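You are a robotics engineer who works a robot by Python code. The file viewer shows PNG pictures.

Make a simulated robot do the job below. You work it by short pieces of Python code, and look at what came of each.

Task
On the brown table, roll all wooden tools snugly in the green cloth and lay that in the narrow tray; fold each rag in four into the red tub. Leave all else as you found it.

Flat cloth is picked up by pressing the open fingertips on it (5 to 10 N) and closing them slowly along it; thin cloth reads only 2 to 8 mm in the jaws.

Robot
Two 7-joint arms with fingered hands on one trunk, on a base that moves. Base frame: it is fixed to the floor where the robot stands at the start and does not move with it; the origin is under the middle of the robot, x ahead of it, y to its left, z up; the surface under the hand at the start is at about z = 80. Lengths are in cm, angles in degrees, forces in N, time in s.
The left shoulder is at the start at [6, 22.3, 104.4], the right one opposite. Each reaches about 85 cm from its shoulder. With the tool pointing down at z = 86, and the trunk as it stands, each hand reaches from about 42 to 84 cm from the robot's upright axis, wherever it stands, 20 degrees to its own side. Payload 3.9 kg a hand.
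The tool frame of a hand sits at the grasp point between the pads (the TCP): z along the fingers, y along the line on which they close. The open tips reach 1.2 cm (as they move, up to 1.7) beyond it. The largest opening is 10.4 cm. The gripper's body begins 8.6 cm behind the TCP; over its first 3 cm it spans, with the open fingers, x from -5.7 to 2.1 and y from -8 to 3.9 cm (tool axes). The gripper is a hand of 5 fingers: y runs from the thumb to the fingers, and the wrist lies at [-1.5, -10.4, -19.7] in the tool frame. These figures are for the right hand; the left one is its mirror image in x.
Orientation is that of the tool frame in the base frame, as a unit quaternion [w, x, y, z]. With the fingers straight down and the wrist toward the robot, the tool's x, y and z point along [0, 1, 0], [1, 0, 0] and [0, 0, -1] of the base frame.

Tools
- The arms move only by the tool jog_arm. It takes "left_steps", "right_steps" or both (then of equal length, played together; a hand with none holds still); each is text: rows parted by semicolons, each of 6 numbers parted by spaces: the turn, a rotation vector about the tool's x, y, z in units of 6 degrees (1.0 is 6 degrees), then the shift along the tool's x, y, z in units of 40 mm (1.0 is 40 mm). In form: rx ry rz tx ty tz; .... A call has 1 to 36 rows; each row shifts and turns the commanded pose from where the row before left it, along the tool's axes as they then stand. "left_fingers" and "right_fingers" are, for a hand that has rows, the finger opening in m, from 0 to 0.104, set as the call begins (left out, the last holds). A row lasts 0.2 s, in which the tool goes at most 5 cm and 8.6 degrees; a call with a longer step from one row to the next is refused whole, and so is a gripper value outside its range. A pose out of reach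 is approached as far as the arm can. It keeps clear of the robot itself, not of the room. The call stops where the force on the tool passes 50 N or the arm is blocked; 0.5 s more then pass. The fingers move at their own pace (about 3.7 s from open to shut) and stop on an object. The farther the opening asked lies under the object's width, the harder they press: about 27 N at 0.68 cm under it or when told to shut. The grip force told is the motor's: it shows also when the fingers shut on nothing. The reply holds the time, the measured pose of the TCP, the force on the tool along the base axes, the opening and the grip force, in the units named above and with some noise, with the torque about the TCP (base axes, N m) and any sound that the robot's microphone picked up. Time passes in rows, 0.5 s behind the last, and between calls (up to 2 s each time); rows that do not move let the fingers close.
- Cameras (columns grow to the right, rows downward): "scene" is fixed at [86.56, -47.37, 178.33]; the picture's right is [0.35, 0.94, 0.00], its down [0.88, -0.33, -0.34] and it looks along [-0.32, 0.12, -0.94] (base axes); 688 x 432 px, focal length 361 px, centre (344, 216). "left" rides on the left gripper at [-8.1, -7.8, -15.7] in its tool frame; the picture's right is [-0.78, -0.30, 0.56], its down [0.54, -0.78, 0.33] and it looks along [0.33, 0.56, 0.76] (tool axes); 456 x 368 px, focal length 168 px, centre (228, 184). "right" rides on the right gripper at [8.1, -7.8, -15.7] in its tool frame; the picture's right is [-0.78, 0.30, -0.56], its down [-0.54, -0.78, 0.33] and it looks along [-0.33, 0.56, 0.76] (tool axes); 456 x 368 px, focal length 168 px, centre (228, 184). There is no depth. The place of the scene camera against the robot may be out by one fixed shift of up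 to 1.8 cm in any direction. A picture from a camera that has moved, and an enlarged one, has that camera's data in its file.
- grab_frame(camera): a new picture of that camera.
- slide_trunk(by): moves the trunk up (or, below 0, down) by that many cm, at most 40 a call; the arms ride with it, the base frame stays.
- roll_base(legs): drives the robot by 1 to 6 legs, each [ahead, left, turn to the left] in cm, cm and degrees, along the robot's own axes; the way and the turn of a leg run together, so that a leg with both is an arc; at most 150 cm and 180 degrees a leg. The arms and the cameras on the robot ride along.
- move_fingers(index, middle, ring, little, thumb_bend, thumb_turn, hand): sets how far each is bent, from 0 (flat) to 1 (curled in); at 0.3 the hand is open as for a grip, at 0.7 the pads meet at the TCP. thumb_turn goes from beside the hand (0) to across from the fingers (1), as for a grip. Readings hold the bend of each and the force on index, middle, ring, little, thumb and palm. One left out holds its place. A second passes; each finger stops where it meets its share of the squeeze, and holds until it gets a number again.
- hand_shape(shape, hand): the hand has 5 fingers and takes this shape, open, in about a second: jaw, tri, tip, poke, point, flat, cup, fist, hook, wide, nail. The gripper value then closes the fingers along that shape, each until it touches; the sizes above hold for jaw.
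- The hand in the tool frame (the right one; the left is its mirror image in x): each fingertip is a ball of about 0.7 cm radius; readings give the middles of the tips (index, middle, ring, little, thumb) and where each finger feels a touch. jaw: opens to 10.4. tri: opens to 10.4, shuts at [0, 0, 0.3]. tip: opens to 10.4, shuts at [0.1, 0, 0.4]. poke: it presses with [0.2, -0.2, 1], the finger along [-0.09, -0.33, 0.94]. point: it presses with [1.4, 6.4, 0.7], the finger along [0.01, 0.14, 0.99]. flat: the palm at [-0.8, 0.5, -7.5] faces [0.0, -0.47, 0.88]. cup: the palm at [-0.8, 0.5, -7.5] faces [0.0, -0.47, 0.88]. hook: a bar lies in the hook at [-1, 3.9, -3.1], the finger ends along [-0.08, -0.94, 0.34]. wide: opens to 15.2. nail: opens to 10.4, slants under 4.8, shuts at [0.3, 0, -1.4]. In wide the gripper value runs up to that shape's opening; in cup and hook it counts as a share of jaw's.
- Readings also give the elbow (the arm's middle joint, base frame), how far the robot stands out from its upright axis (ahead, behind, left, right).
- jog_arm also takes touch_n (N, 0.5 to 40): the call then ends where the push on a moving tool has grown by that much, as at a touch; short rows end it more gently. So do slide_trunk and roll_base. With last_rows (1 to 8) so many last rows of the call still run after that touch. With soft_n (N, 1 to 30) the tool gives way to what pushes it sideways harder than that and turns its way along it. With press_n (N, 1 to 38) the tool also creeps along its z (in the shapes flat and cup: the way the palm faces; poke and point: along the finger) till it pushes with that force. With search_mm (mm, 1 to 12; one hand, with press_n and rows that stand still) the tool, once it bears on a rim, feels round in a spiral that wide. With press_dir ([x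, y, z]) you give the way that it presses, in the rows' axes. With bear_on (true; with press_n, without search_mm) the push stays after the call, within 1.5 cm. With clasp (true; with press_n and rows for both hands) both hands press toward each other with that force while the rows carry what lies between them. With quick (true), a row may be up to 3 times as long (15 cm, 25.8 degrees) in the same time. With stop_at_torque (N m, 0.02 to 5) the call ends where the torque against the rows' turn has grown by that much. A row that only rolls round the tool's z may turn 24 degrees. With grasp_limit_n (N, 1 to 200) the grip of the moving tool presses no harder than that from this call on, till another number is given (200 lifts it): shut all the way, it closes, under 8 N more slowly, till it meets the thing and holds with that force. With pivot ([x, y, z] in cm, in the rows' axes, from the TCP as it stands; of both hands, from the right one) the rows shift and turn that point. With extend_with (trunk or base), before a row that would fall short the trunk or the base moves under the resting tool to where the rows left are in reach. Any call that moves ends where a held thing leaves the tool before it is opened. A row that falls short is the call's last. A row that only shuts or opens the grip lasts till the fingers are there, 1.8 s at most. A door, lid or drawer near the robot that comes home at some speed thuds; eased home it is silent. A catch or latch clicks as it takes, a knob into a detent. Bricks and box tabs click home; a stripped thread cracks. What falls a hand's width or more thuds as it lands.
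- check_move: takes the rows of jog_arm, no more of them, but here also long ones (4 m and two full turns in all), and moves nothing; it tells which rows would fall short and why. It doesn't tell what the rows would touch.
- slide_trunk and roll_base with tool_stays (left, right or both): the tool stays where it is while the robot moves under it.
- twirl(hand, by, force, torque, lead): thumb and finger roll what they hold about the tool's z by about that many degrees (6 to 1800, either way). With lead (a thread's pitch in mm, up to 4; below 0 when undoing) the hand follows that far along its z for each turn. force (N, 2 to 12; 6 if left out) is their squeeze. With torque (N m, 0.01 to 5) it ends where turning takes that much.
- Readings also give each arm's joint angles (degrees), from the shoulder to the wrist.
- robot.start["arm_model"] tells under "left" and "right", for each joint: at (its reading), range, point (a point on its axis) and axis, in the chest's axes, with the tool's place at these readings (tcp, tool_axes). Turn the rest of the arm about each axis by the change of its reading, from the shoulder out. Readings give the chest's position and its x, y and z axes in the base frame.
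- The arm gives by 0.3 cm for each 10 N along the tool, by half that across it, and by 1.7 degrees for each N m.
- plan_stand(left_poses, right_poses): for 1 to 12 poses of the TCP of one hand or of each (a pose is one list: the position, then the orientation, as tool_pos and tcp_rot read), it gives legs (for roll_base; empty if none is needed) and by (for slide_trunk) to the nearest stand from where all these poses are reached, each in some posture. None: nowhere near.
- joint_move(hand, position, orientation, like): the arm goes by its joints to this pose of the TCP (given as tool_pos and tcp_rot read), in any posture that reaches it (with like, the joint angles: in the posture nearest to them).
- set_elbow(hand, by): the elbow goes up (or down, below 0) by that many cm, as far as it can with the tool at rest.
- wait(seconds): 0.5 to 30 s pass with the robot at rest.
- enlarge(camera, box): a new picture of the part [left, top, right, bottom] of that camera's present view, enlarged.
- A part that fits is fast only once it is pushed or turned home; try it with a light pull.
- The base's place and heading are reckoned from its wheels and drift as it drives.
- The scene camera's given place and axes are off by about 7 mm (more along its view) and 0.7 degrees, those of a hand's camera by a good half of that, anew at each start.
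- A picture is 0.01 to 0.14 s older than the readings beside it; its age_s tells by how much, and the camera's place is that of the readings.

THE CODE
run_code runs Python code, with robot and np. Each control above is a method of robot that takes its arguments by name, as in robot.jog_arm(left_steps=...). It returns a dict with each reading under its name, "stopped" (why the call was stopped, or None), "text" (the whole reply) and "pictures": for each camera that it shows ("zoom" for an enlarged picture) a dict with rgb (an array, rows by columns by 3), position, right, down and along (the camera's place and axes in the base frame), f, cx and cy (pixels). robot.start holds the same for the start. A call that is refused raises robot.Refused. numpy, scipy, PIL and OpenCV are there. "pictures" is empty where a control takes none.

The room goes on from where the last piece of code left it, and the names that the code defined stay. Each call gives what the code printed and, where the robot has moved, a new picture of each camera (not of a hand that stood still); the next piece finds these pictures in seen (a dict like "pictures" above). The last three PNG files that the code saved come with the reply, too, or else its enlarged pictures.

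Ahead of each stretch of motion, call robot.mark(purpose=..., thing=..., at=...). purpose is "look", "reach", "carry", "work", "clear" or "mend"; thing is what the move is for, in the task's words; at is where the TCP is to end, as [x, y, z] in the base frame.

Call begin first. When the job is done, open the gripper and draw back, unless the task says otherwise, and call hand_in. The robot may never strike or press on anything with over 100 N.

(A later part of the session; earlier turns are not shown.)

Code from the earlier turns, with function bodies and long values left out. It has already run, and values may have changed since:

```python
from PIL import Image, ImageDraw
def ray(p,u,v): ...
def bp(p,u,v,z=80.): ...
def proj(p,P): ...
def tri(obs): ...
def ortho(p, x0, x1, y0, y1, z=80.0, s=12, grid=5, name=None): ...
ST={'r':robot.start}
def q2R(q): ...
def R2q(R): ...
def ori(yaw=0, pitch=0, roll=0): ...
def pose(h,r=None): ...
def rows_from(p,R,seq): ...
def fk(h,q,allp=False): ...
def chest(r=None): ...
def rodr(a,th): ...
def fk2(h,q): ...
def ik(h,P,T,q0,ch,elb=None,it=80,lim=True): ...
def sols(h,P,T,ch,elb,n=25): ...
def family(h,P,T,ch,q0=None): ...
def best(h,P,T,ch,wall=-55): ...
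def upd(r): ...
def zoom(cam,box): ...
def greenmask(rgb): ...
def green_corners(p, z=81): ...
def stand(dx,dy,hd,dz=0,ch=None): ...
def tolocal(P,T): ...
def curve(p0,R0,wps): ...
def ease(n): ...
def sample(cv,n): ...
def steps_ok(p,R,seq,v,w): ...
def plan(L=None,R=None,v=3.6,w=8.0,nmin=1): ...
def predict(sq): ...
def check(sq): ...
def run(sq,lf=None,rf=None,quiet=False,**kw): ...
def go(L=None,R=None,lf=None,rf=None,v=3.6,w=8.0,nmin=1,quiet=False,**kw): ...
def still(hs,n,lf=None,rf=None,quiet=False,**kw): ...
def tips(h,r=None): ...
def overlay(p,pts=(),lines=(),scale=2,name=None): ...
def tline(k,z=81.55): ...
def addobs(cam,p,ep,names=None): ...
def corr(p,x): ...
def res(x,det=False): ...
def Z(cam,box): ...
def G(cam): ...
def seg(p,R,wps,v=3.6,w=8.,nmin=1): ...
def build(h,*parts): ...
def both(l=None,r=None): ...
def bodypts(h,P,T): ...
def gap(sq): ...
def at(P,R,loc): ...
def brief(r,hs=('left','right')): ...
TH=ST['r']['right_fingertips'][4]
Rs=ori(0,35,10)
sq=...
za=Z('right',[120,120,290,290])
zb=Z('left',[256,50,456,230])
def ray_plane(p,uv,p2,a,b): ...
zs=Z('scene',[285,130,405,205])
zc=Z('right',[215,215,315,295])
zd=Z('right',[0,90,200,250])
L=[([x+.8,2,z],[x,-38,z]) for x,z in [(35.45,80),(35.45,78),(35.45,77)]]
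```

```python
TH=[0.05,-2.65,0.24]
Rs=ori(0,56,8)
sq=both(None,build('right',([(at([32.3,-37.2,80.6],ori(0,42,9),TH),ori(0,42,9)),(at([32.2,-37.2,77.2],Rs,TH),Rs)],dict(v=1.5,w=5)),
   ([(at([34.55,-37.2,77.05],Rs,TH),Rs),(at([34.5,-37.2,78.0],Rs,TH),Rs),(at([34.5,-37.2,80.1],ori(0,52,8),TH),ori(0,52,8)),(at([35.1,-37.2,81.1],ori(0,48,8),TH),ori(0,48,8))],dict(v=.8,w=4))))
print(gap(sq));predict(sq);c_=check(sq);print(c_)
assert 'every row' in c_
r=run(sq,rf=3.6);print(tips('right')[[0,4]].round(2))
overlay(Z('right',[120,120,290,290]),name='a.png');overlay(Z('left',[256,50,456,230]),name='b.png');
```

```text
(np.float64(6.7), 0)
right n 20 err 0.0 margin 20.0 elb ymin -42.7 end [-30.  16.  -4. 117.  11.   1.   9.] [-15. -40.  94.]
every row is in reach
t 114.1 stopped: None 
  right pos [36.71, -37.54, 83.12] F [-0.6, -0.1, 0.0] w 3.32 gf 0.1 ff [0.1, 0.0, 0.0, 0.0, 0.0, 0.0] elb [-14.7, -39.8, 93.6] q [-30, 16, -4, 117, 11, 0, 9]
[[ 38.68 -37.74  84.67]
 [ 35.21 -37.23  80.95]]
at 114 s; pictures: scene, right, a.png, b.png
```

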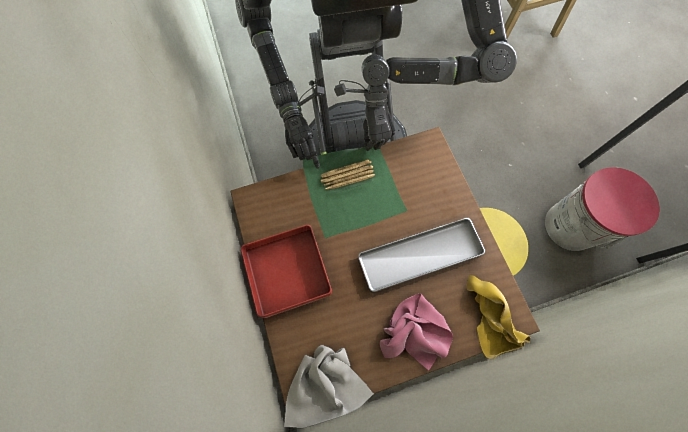

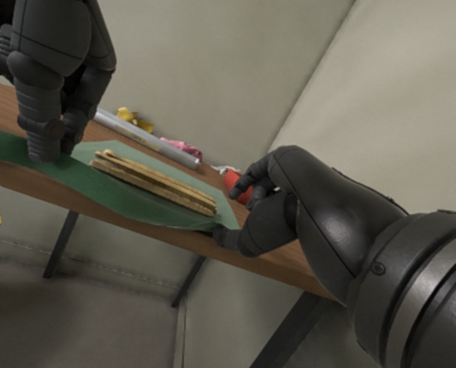

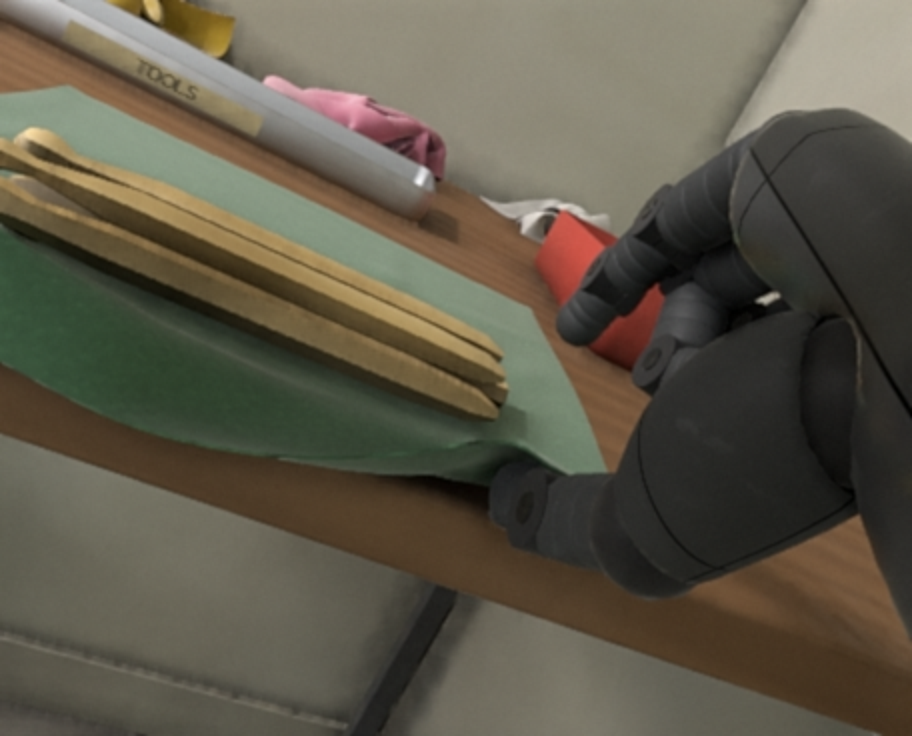

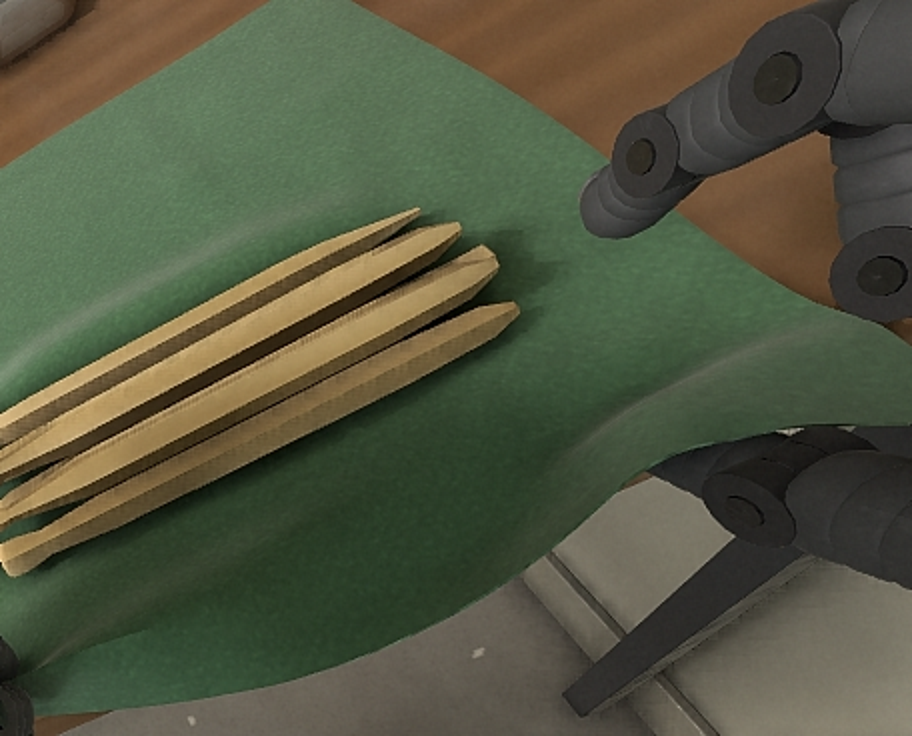

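```python
pr,Rr=pose('right')
sq={'right':[(pr+Rr@np.array([0,-1.9*min(1,(i+1)/6),0])+[0,0,.25*min(1,(i+1)/6)],Rr) for i in range(8)]}
r=run(sq,rf=0,grasp_limit_n=15);print(tips('right')[[0,4]].round(2),tips('left')[[0,4]].round(2))
overlay(Z('right',[120,120,290,290]),name='a.png');overlay(Z('left',[256,50,456,230]),name='b.png');
```

```text
t 116.2 stopped: None 
  right pos [35.39, -37.32, 82.01] F [-0.5, 0.0, -0.2] w 0.0 gf 15.4 ff [0.0, 0.0, 0.0, 0.0, 0.1, 0.0] elb [-15.7, -39.5, 94.1] q [-33, 16, -4, 116, 10, 4, 8]
[[ 36.23 -37.19  82.14]
 [ 35.34 -37.37  81.38]] [[ 37.14 -21.4   81.87]
 [ 35.76 -21.31  82.02]]
at 116 s; pictures: scene, right, a.png, b.png
```

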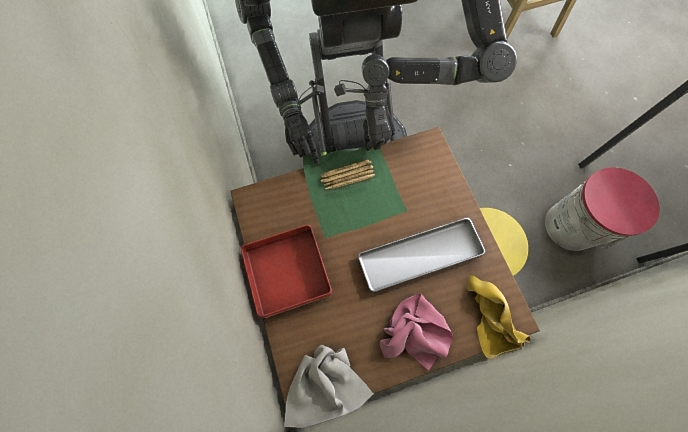

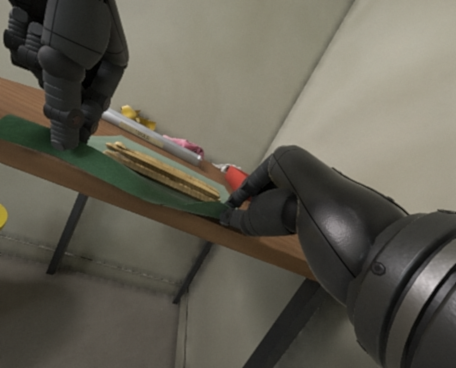

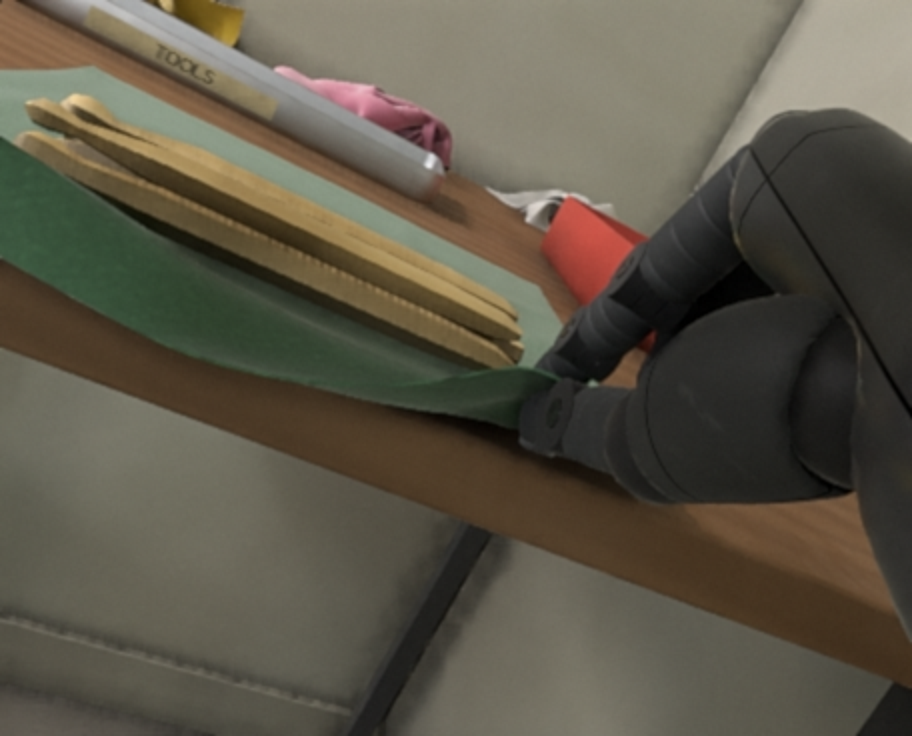

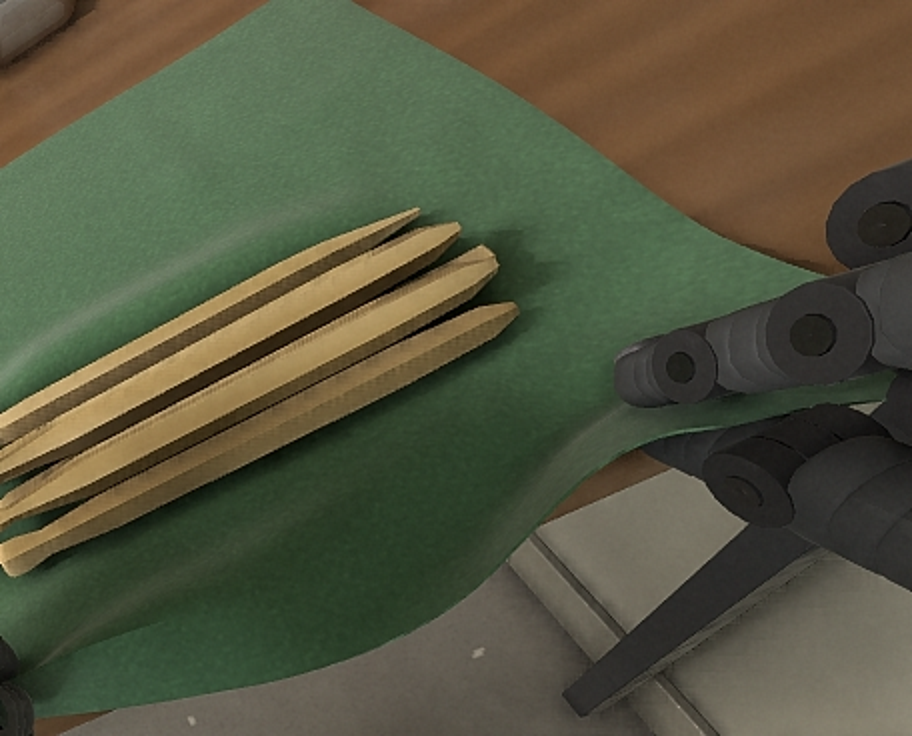

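```python
robot.mark(purpose='work',thing='green cloth',at=[45,-37.4,85.4])
PL=[-.1,-.3,.3];PR=[.15,0,.35]
def hp(h,P,pitch,roll=10,yaw=0):
    R=ori(yaw,pitch,roll if h=='right' else -roll);return (at(P,R,PR if h=='right' else PL),R)
sq=both(build('left',([hp('left',[37.8,-21.2,84.0],0),hp('left',[41,-21.1,85.3],-5),hp('left',[45.2,-21.1,85.0],-15)],dict(nmin=16))),
        build('right',([hp('right',[37.3,-37.4,84.0],30),hp('right',[40.6,-37.6,85.3],8),hp('right',[44.8,-37.6,85.0],-15)],dict(nmin=16))))
print(gap(sq));predict(sq);c_=check(sq);print(c_)
assert 'every row' in c_
r=run(sq);print(tips('right')[[0,4]].round(2),tips('left')[[0,4]].round(2))
overlay(Z('right',[40,110,290,310]),name='a.png');overlay(Z('left',[166,110,416,310]),name='b.png');overlay(Z('scene',[285,140,425,240]),name='c.png');
```

```text
(np.float64(2.5), 15)
left n 16 err 0.0 margin 19.0 elb ymin 12.7 end [ 61.  19. -82.  99.  40. -82.  91.] [ 38.  14. 106.]
right n 16 err 0.0 margin 16.0 elb ymin -49.2 end [ 25.  25. -18. 102.  37. -92.  17.] [ 12. -49.  95.]
every row is in reach
t 121.1 stopped: None 
  left pos [45.65, -21.0, 85.11] F [-0.4, -0.3, -0.1] w 0.0 gf 6.8 ff [0.1, 0.0, 0.1, 0.0, 0.0, 0.0] elb [37.8, 14.5, 106.2] q [61, 19, -82, 100, 40, -82, 91]
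  right pos [44.94, -37.85, 85.26] F [-0.7, 0.2, -0.6] w 0.0 gf 14.8 ff [0.0, 0.0, 0.0, 0.0, 0.0, 0.1] elb [12.5, -48.7, 94.7] q [24, 25, -18, 103, 36, -92, 17]
[[ 45.51 -37.63  84.61]
 [ 44.37 -37.94  85.  ]] [[ 45.89 -21.3   84.64]
 [ 44.59 -21.14  85.12]]
at 121 s; pictures: scene, right, left, a.png, b.png, c.png
```

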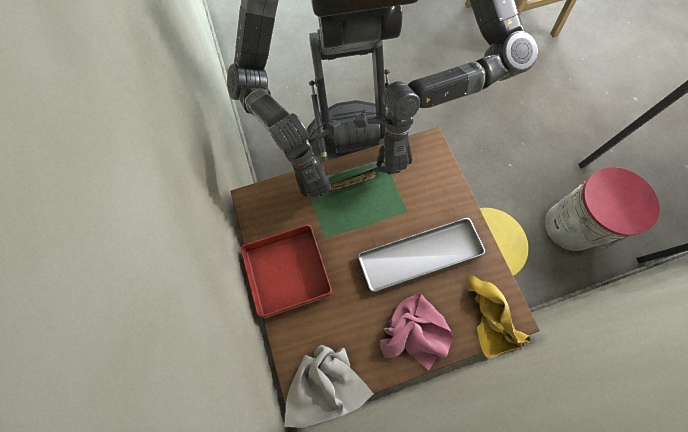

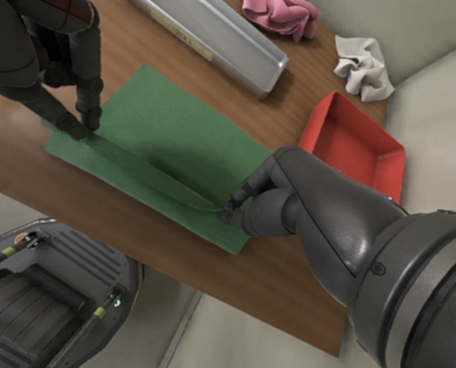

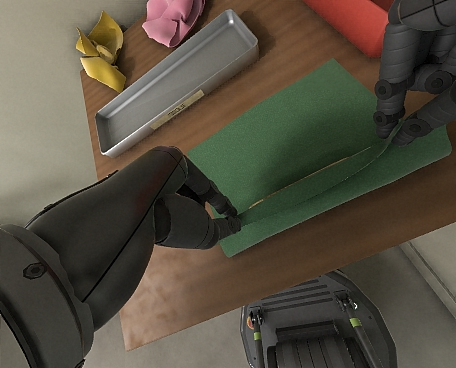

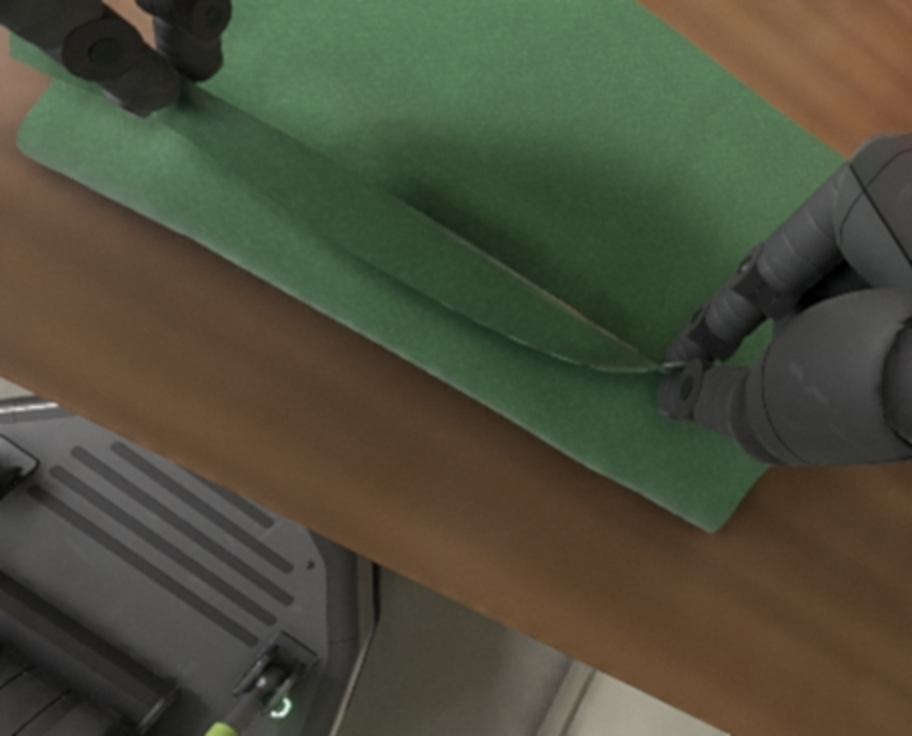

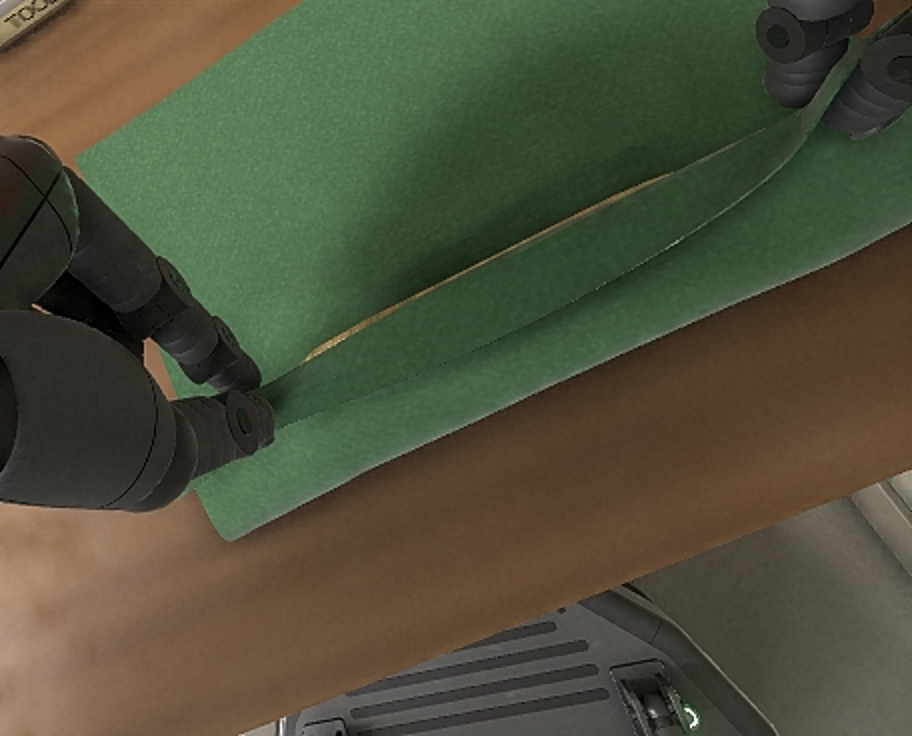

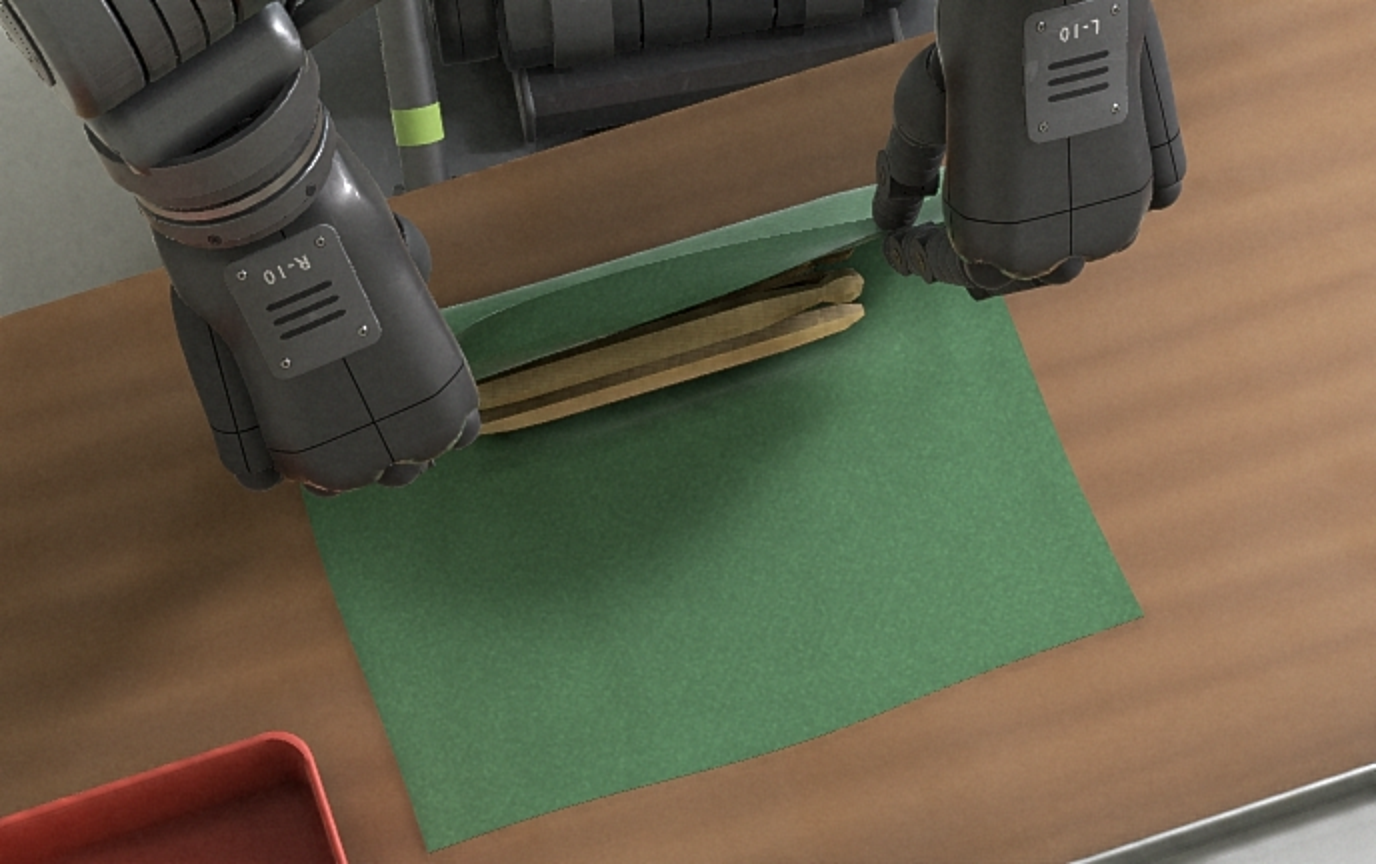

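```python
zs=Z('scene',[285,140,425,240]);print('front tool',bp(zs,330,188,80.7).round(1),'far edge',bp(zs,400,370,80.2).round(1))
zb=Z('left',[166,110,416,310]);print('crease',bp(zb,570/2,378/2,81.2).round(1))
sq=both(build('left',([hp('left',[48.3,-21.0,83.9],-27),hp('left',[49.9,-21.0,82.0],-38)],dict(nmin=9))),
        build('right',([hp('right',[47.9,-37.7,83.9],-27),hp('right',[49.3,-37.7,82.0],-38)],dict(nmin=9))))
print(gap(sq));predict(sq);c_=check(sq);print(c_)
assert 'every row' in c_
r=run(sq);print(tips('right')[[0,4]].round(2),tips('left')[[0,4]].round(2))
overlay(Z('right',[40,110,290,310]),name='a.png');overlay(Z('left',[166,110,416,310]),name='b.png');overlay(Z('scene',[285,140,425,240]),name='c.png');
```

```text
front tool [ 45.4 -29.7  80.7] far edge [ 59.  -29.9  80.2]
crease [ 41.5 -29.7  81.2]
(np.float64(2.5), 0)
left n 9 err 0.0 margin 34.0 elb ymin 10.0 end [ 63.  11. -76.  65.  67. -77.  61.] [ 38.  10. 107.]
right n 9 err 0.0 margin 15.0 elb ymin -48.5 end [  46.   15.  -26.   63.   39. -100.    7.] [ 23. -45. 100.]
every row is in reach
t 123.5 stopped: None {'right_touch': [None, None, None, None, [0.16, -0.97, 1.24]]}
  left pos [50.24, -20.86, 82.11] F [-0.2, -1.4, 0.7] w 0.0 gf 7.0 ff [0.2, 0.0, 0.0, 0.0, 0.1, 0.0] elb [38.2, 10.3, 106.4] q [62, 12, -75, 67, 66, -78, 61]
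  right pos [49.52, -37.86, 82.31] F [-0.6, 1.4, 0.2] w 0.0 gf 14.9 ff [0.0, 0.0, 0.1, 0.0, 0.3, 0.0] elb [23.2, -45.1, 100.0] q [45, 15, -26, 64, 39, -100, 8]
[[ 49.63 -37.65  81.53]
 [ 48.9  -37.99  82.29]] [[ 50.25 -21.17  81.59]
 [ 49.25 -20.77  82.4 ]]
at 124 s; pictures: scene, right, left, a.png, b.png, c.png
```

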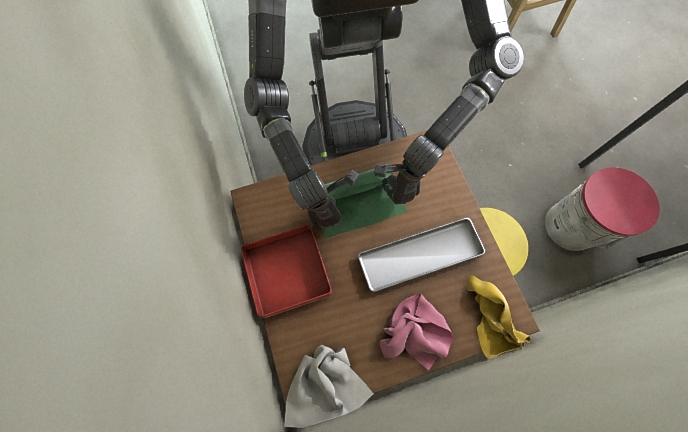

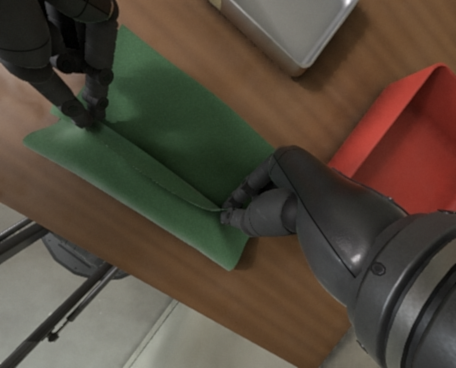

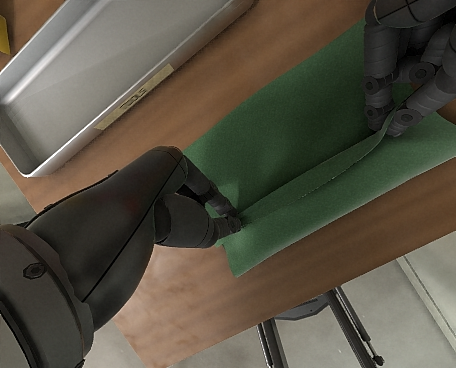

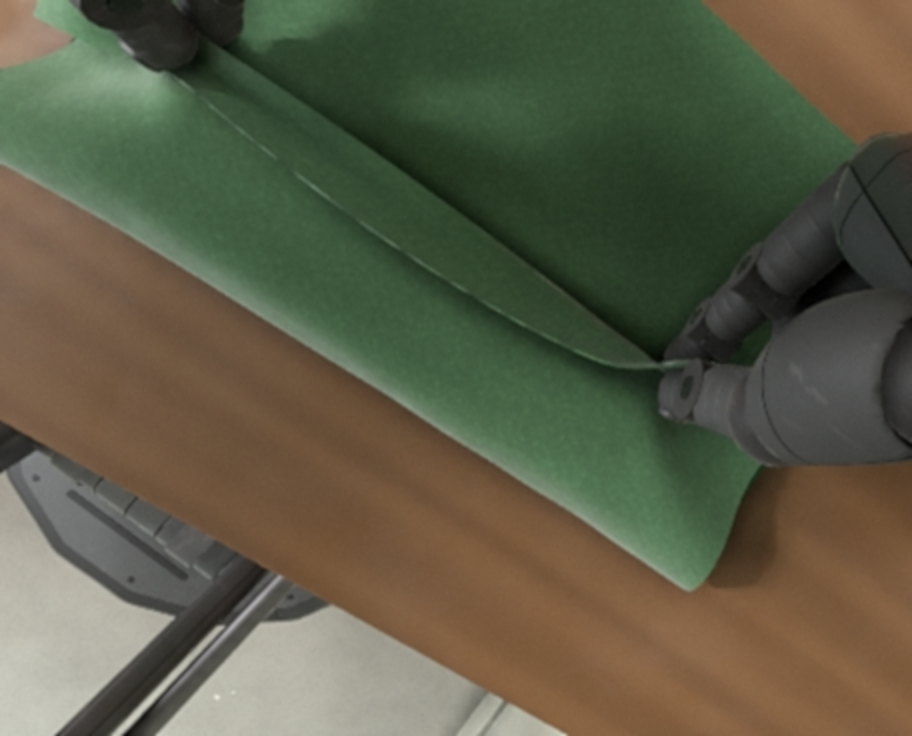

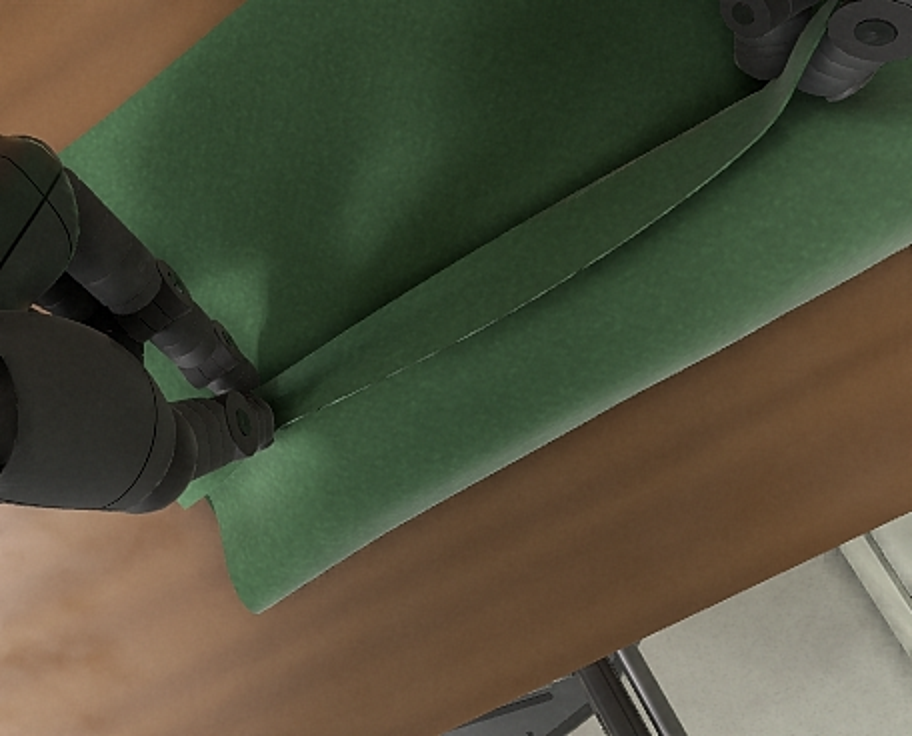

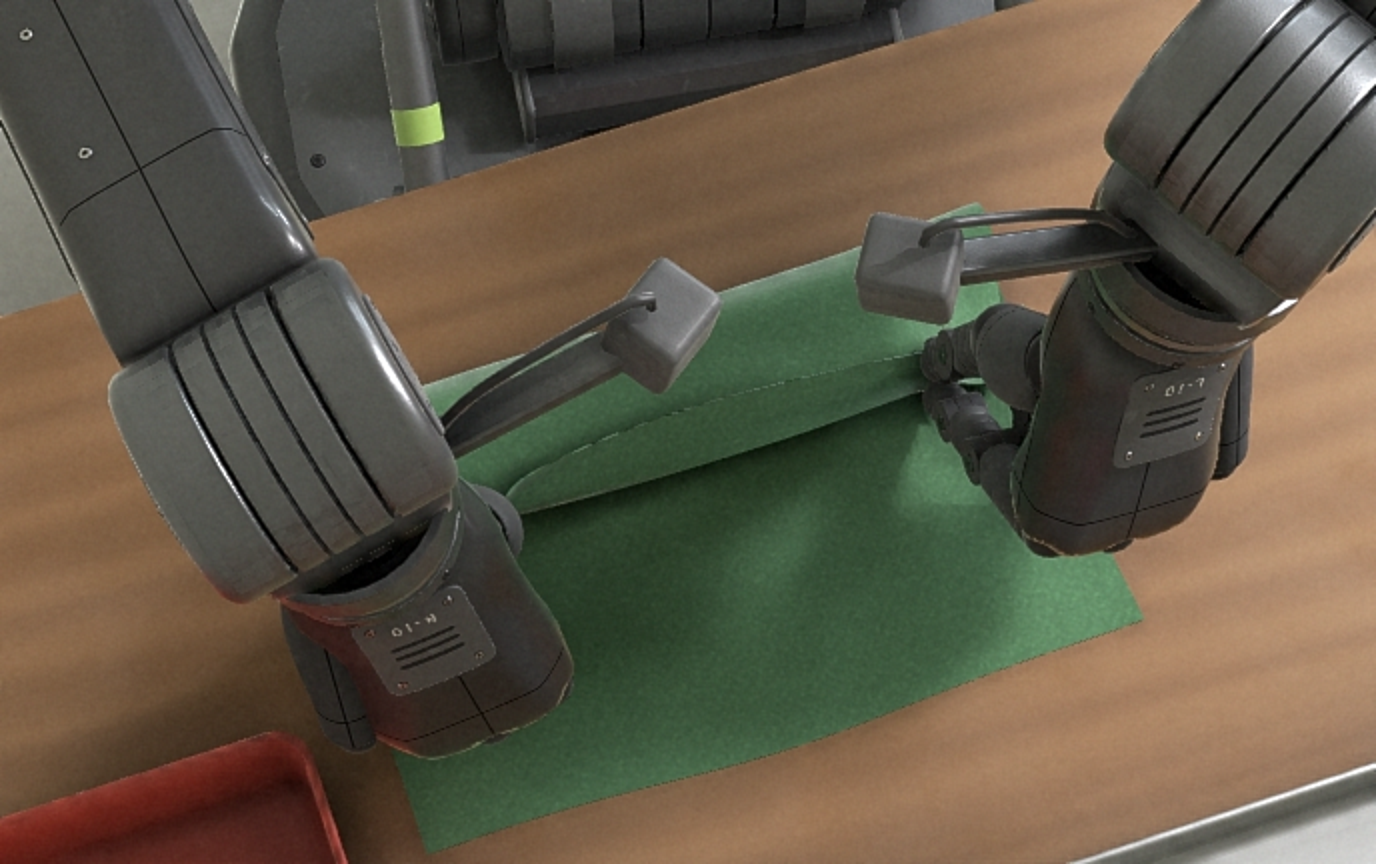

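```python
robot.mark(purpose='reach',thing='green cloth',at=[46,-28.8,88])
pl,Rl=pose('left');pr,Rr=pose('right')
sq=both(build('left',([(pl+[.9,0,.7],None)],dict(nmin=4)),([(pl+[1.5,1,4],None),([47,-12,88],ori(-35,-10,-5)),([46,-4,88],ori(-60,0,0))],dict(v=3.2))),
        build('right',([(pr+[.9,0,.7],None)],dict(nmin=4)),([(pr+[1.5,0,4],None),([48,-35,88],ori(0,-20,5)),([46,-29,88],ori(-1,0,0))],dict(v=1.6))))
print(gap(sq));predict(sq);c_=check(sq);print(c_)
assert 'every row' in c_
r=run(sq,lf=2.6,rf=2.6)
r=upd(robot.hand_shape(shape='jaw',hand='right'))
overlay(Z('right',[60,80,310,280]),name='a.png');overlay(Z('left',[166,20,386,200]),name='b.png');overlay(Z('scene',[285,140,425,240]),name='c.png');
```

```text
(np.float64(2.7), 0)
left n 19 err 0.0 margin 26.0 elb ymin 9.8 end [ 61.  57. -81. 118.  59. -47.  15.] [ 31.  34. 112.]
right n 19 err 0.0 margin 11.0 elb ymin -46.6 end [ 24.  19. -34. 116.  12. -91.  31.] [ 13. -45.  93.]
every row is in reach
t 129.2 stopped: None 
  left pos [46.01, -4.01, 87.98] F [0.3, 0.2, 0.0] w 2.83 gf 0.0 ff [0.0, 0.0, 0.1, 0.0, 0.1, 0.0] elb [30.6, 33.4, 112.0] q [62, 57, -81, 118, 59, -48, 15]
  right pos [46.04, -29.18, 87.98] F [-0.4, 0.1, -0.4] w 2.67 gf 0.1 ff [0.1, 0.0, 0.0, 0.1, 0.0, 0.0] elb [13.3, -45.2, 93.2] q [24, 19, -33, 116, 12, -91, 31]
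at 130 s; pictures: scene, right, left, a.png, b.png, c.png
```

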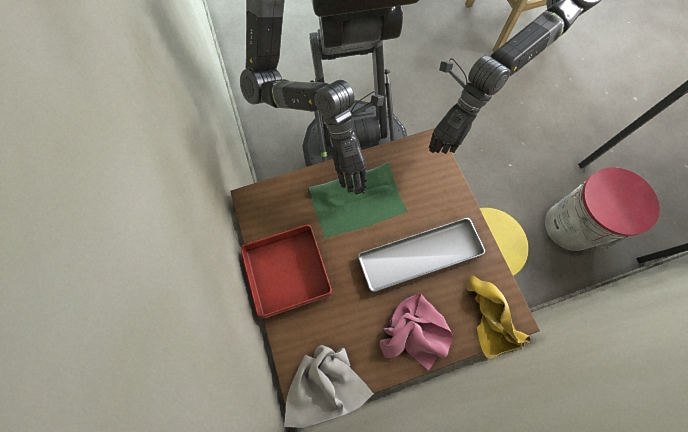

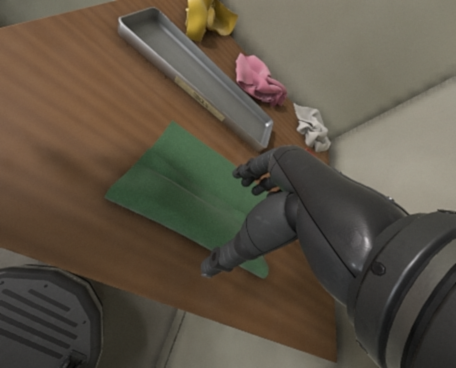

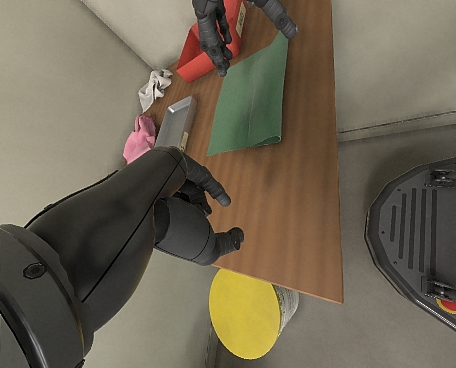

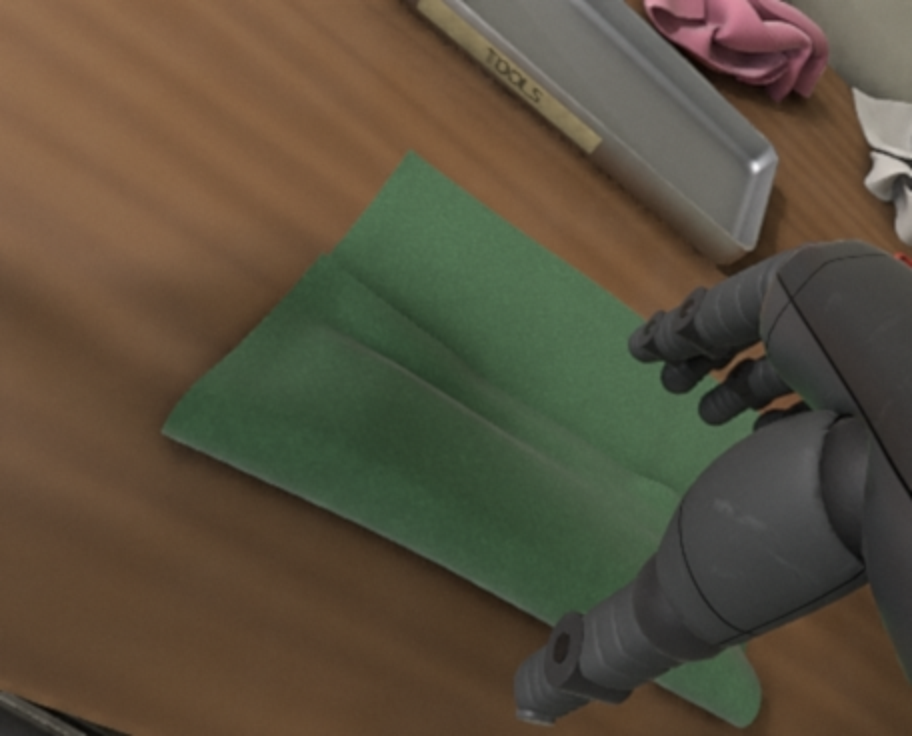

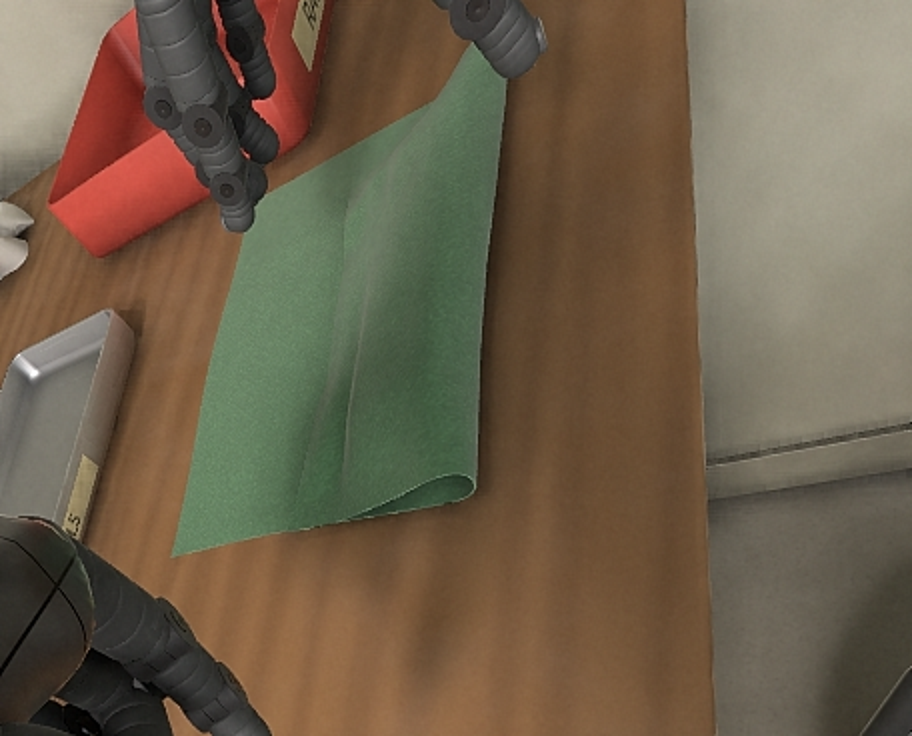

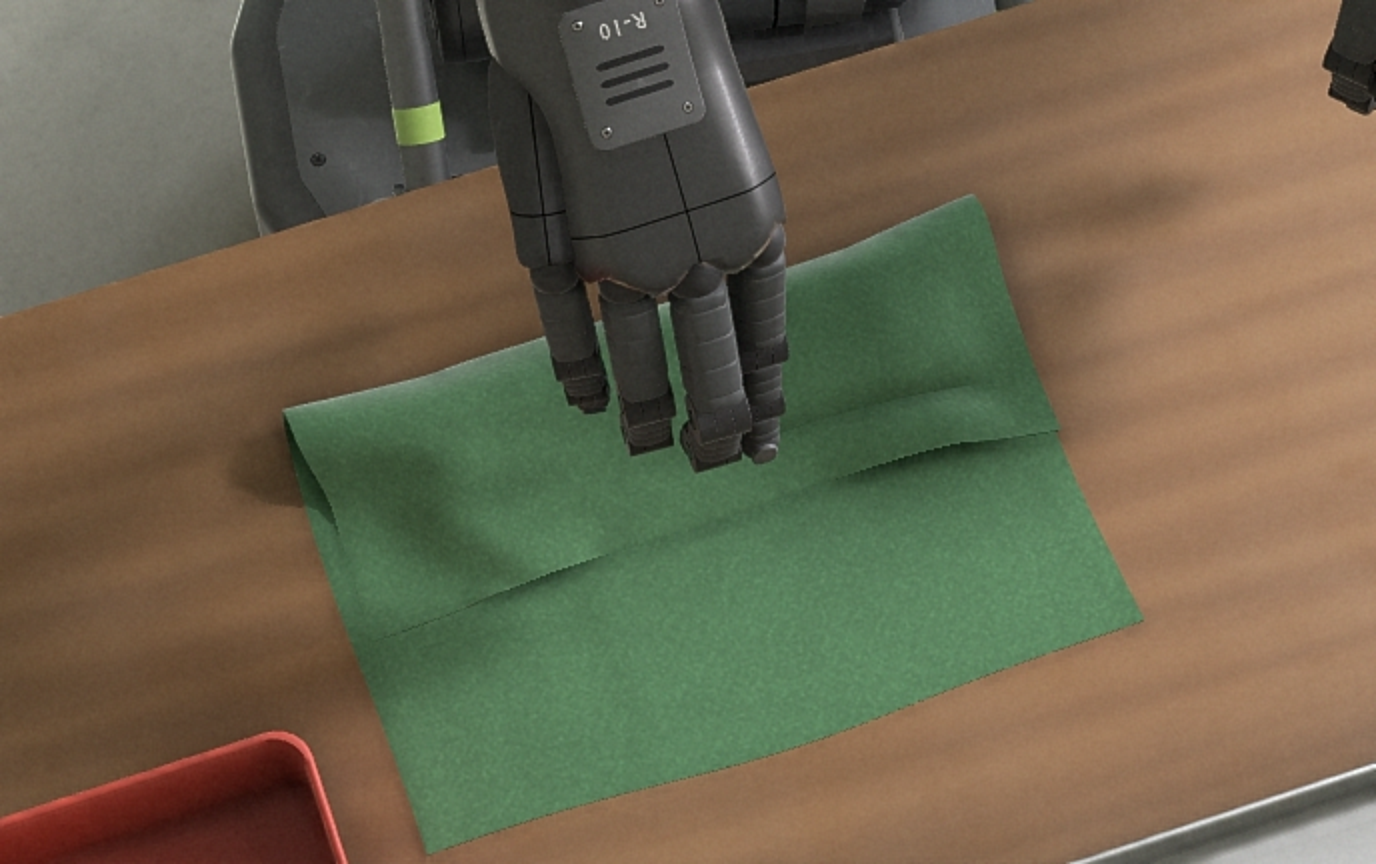

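```python
def enh(I,name,lo=2,hi=99.5):
    a=np.asarray(I).astype(float);g=a[...,1];m=(greenmask(np.asarray(I))>0.02);l,h_=np.percentile(g[m],[lo,hi])
    Image.fromarray(np.clip((a-l*.9)/(h_-l*.9)*230,0,255).astype(np.uint8)).save(name)
ortho(Z('right',[60,80,310,280]),38,62,-45,-14,z=81,s=26,name='a.png',grid=2);ortho(Z('left',[186,20,346,170]),38,62,-45,-14,z=81,s=26,name='b.png',grid=2);ortho(Z('scene',[285,140,425,240]),38,62,-45,-14,z=81,s=26,name='c.png',grid=2);
```

```text
at 130 s; pictures: a.png, b.png, c.png
```

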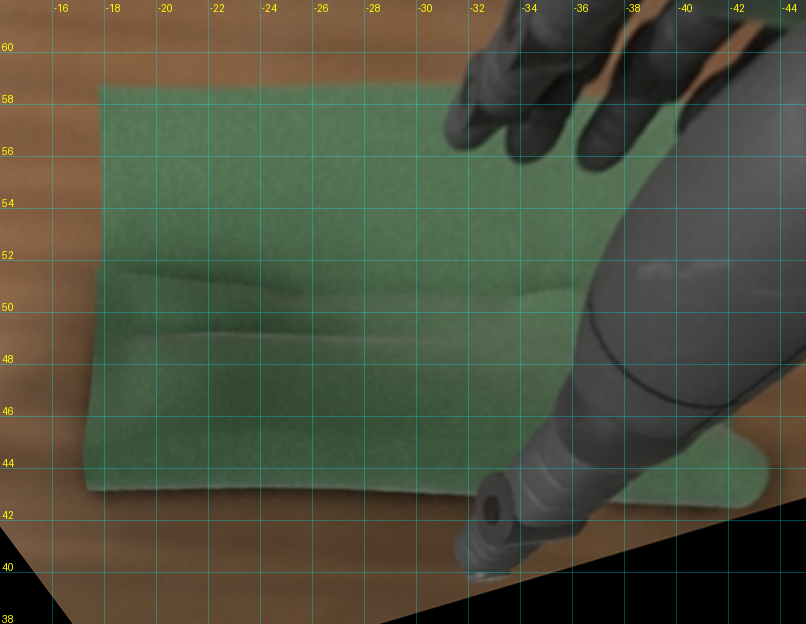

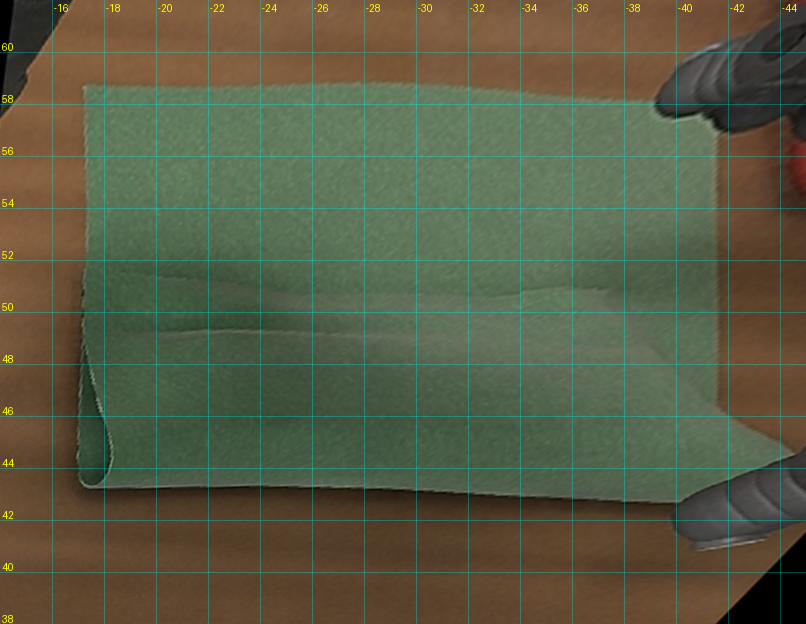

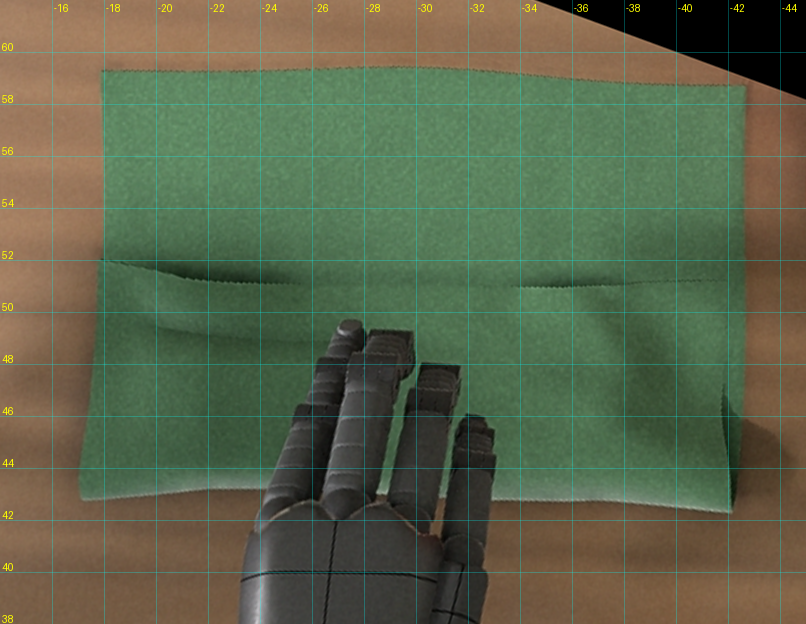

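```python
robot.mark(purpose='work',thing='green cloth',at=[44.6,-28.7,81.4])
R1_=ori(-1.5,3,0)
r=go(R=[([46.15,-28.7,84],R1_),([46.15,-28.7,81.35],R1_)],rf=6.9,v=1.2,nmin=8);print(tips('right').round(2))
overlay(Z('left',[186,20,346,170]),name='a.png')
pr,Rr=pose('right')
sq={'right':[(pr+np.array([-1.55*min(1,(i+1)/8),0,0.08*min(1,(i+1)/8)]),Rr) for i in range(10)]}
r=run(sq,rf=1.5,grasp_limit_n=7);print(tips('right').round(2))
overlay(Z('left',[186,20,346,170]),name='b.png');overlay(Z('right',[60,100,290,290]),name='c.png');
```

```text
t 132.0 stopped: None {'right_touch': [None, None, None, None, [0.42, -4.83, 1.08]]}
  right pos [46.13, -28.71, 81.38] F [-0.2, -0.4, 0.9] w 6.97 gf 0.1 ff [0.1, 0.0, 0.0, 0.0, 1.0, 0.1] elb [9.7, -44.8, 91.7] q [17, 19, -36, 110, 5, -77, 33]
[[ 50.4  -28.27  81.11]
 [ 50.38 -29.86  81.23]
 [ 50.33 -31.66  81.61]
 [ 50.34 -33.02  82.95]
 [ 41.94 -28.64  80.88]]
t 134.1 stopped: None {'right_touch': [[0.88, 2.15, 1.01], None, None, None, [0.04, -2.37, 0.38]]}
  right pos [44.82, -28.71, 81.99] F [2.5, 0.4, 9.0] w 3.59 gf 5.1 ff [2.0, 0.0, 0.0, 0.0, 0.5, 0.0] elb [8.6, -45.2, 91.6] q [15, 20, -36, 114, 4, -77, 33]
[[ 47.07 -28.15  81.79]
 [ 47.2  -29.85  81.82]
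 [ 46.41 -31.49  82.13]
 [ 46.45 -33.03  83.34]
 [ 41.83 -28.64  81.55]]
at 134 s; pictures: scene, right, a.png, b.png, c.png
```

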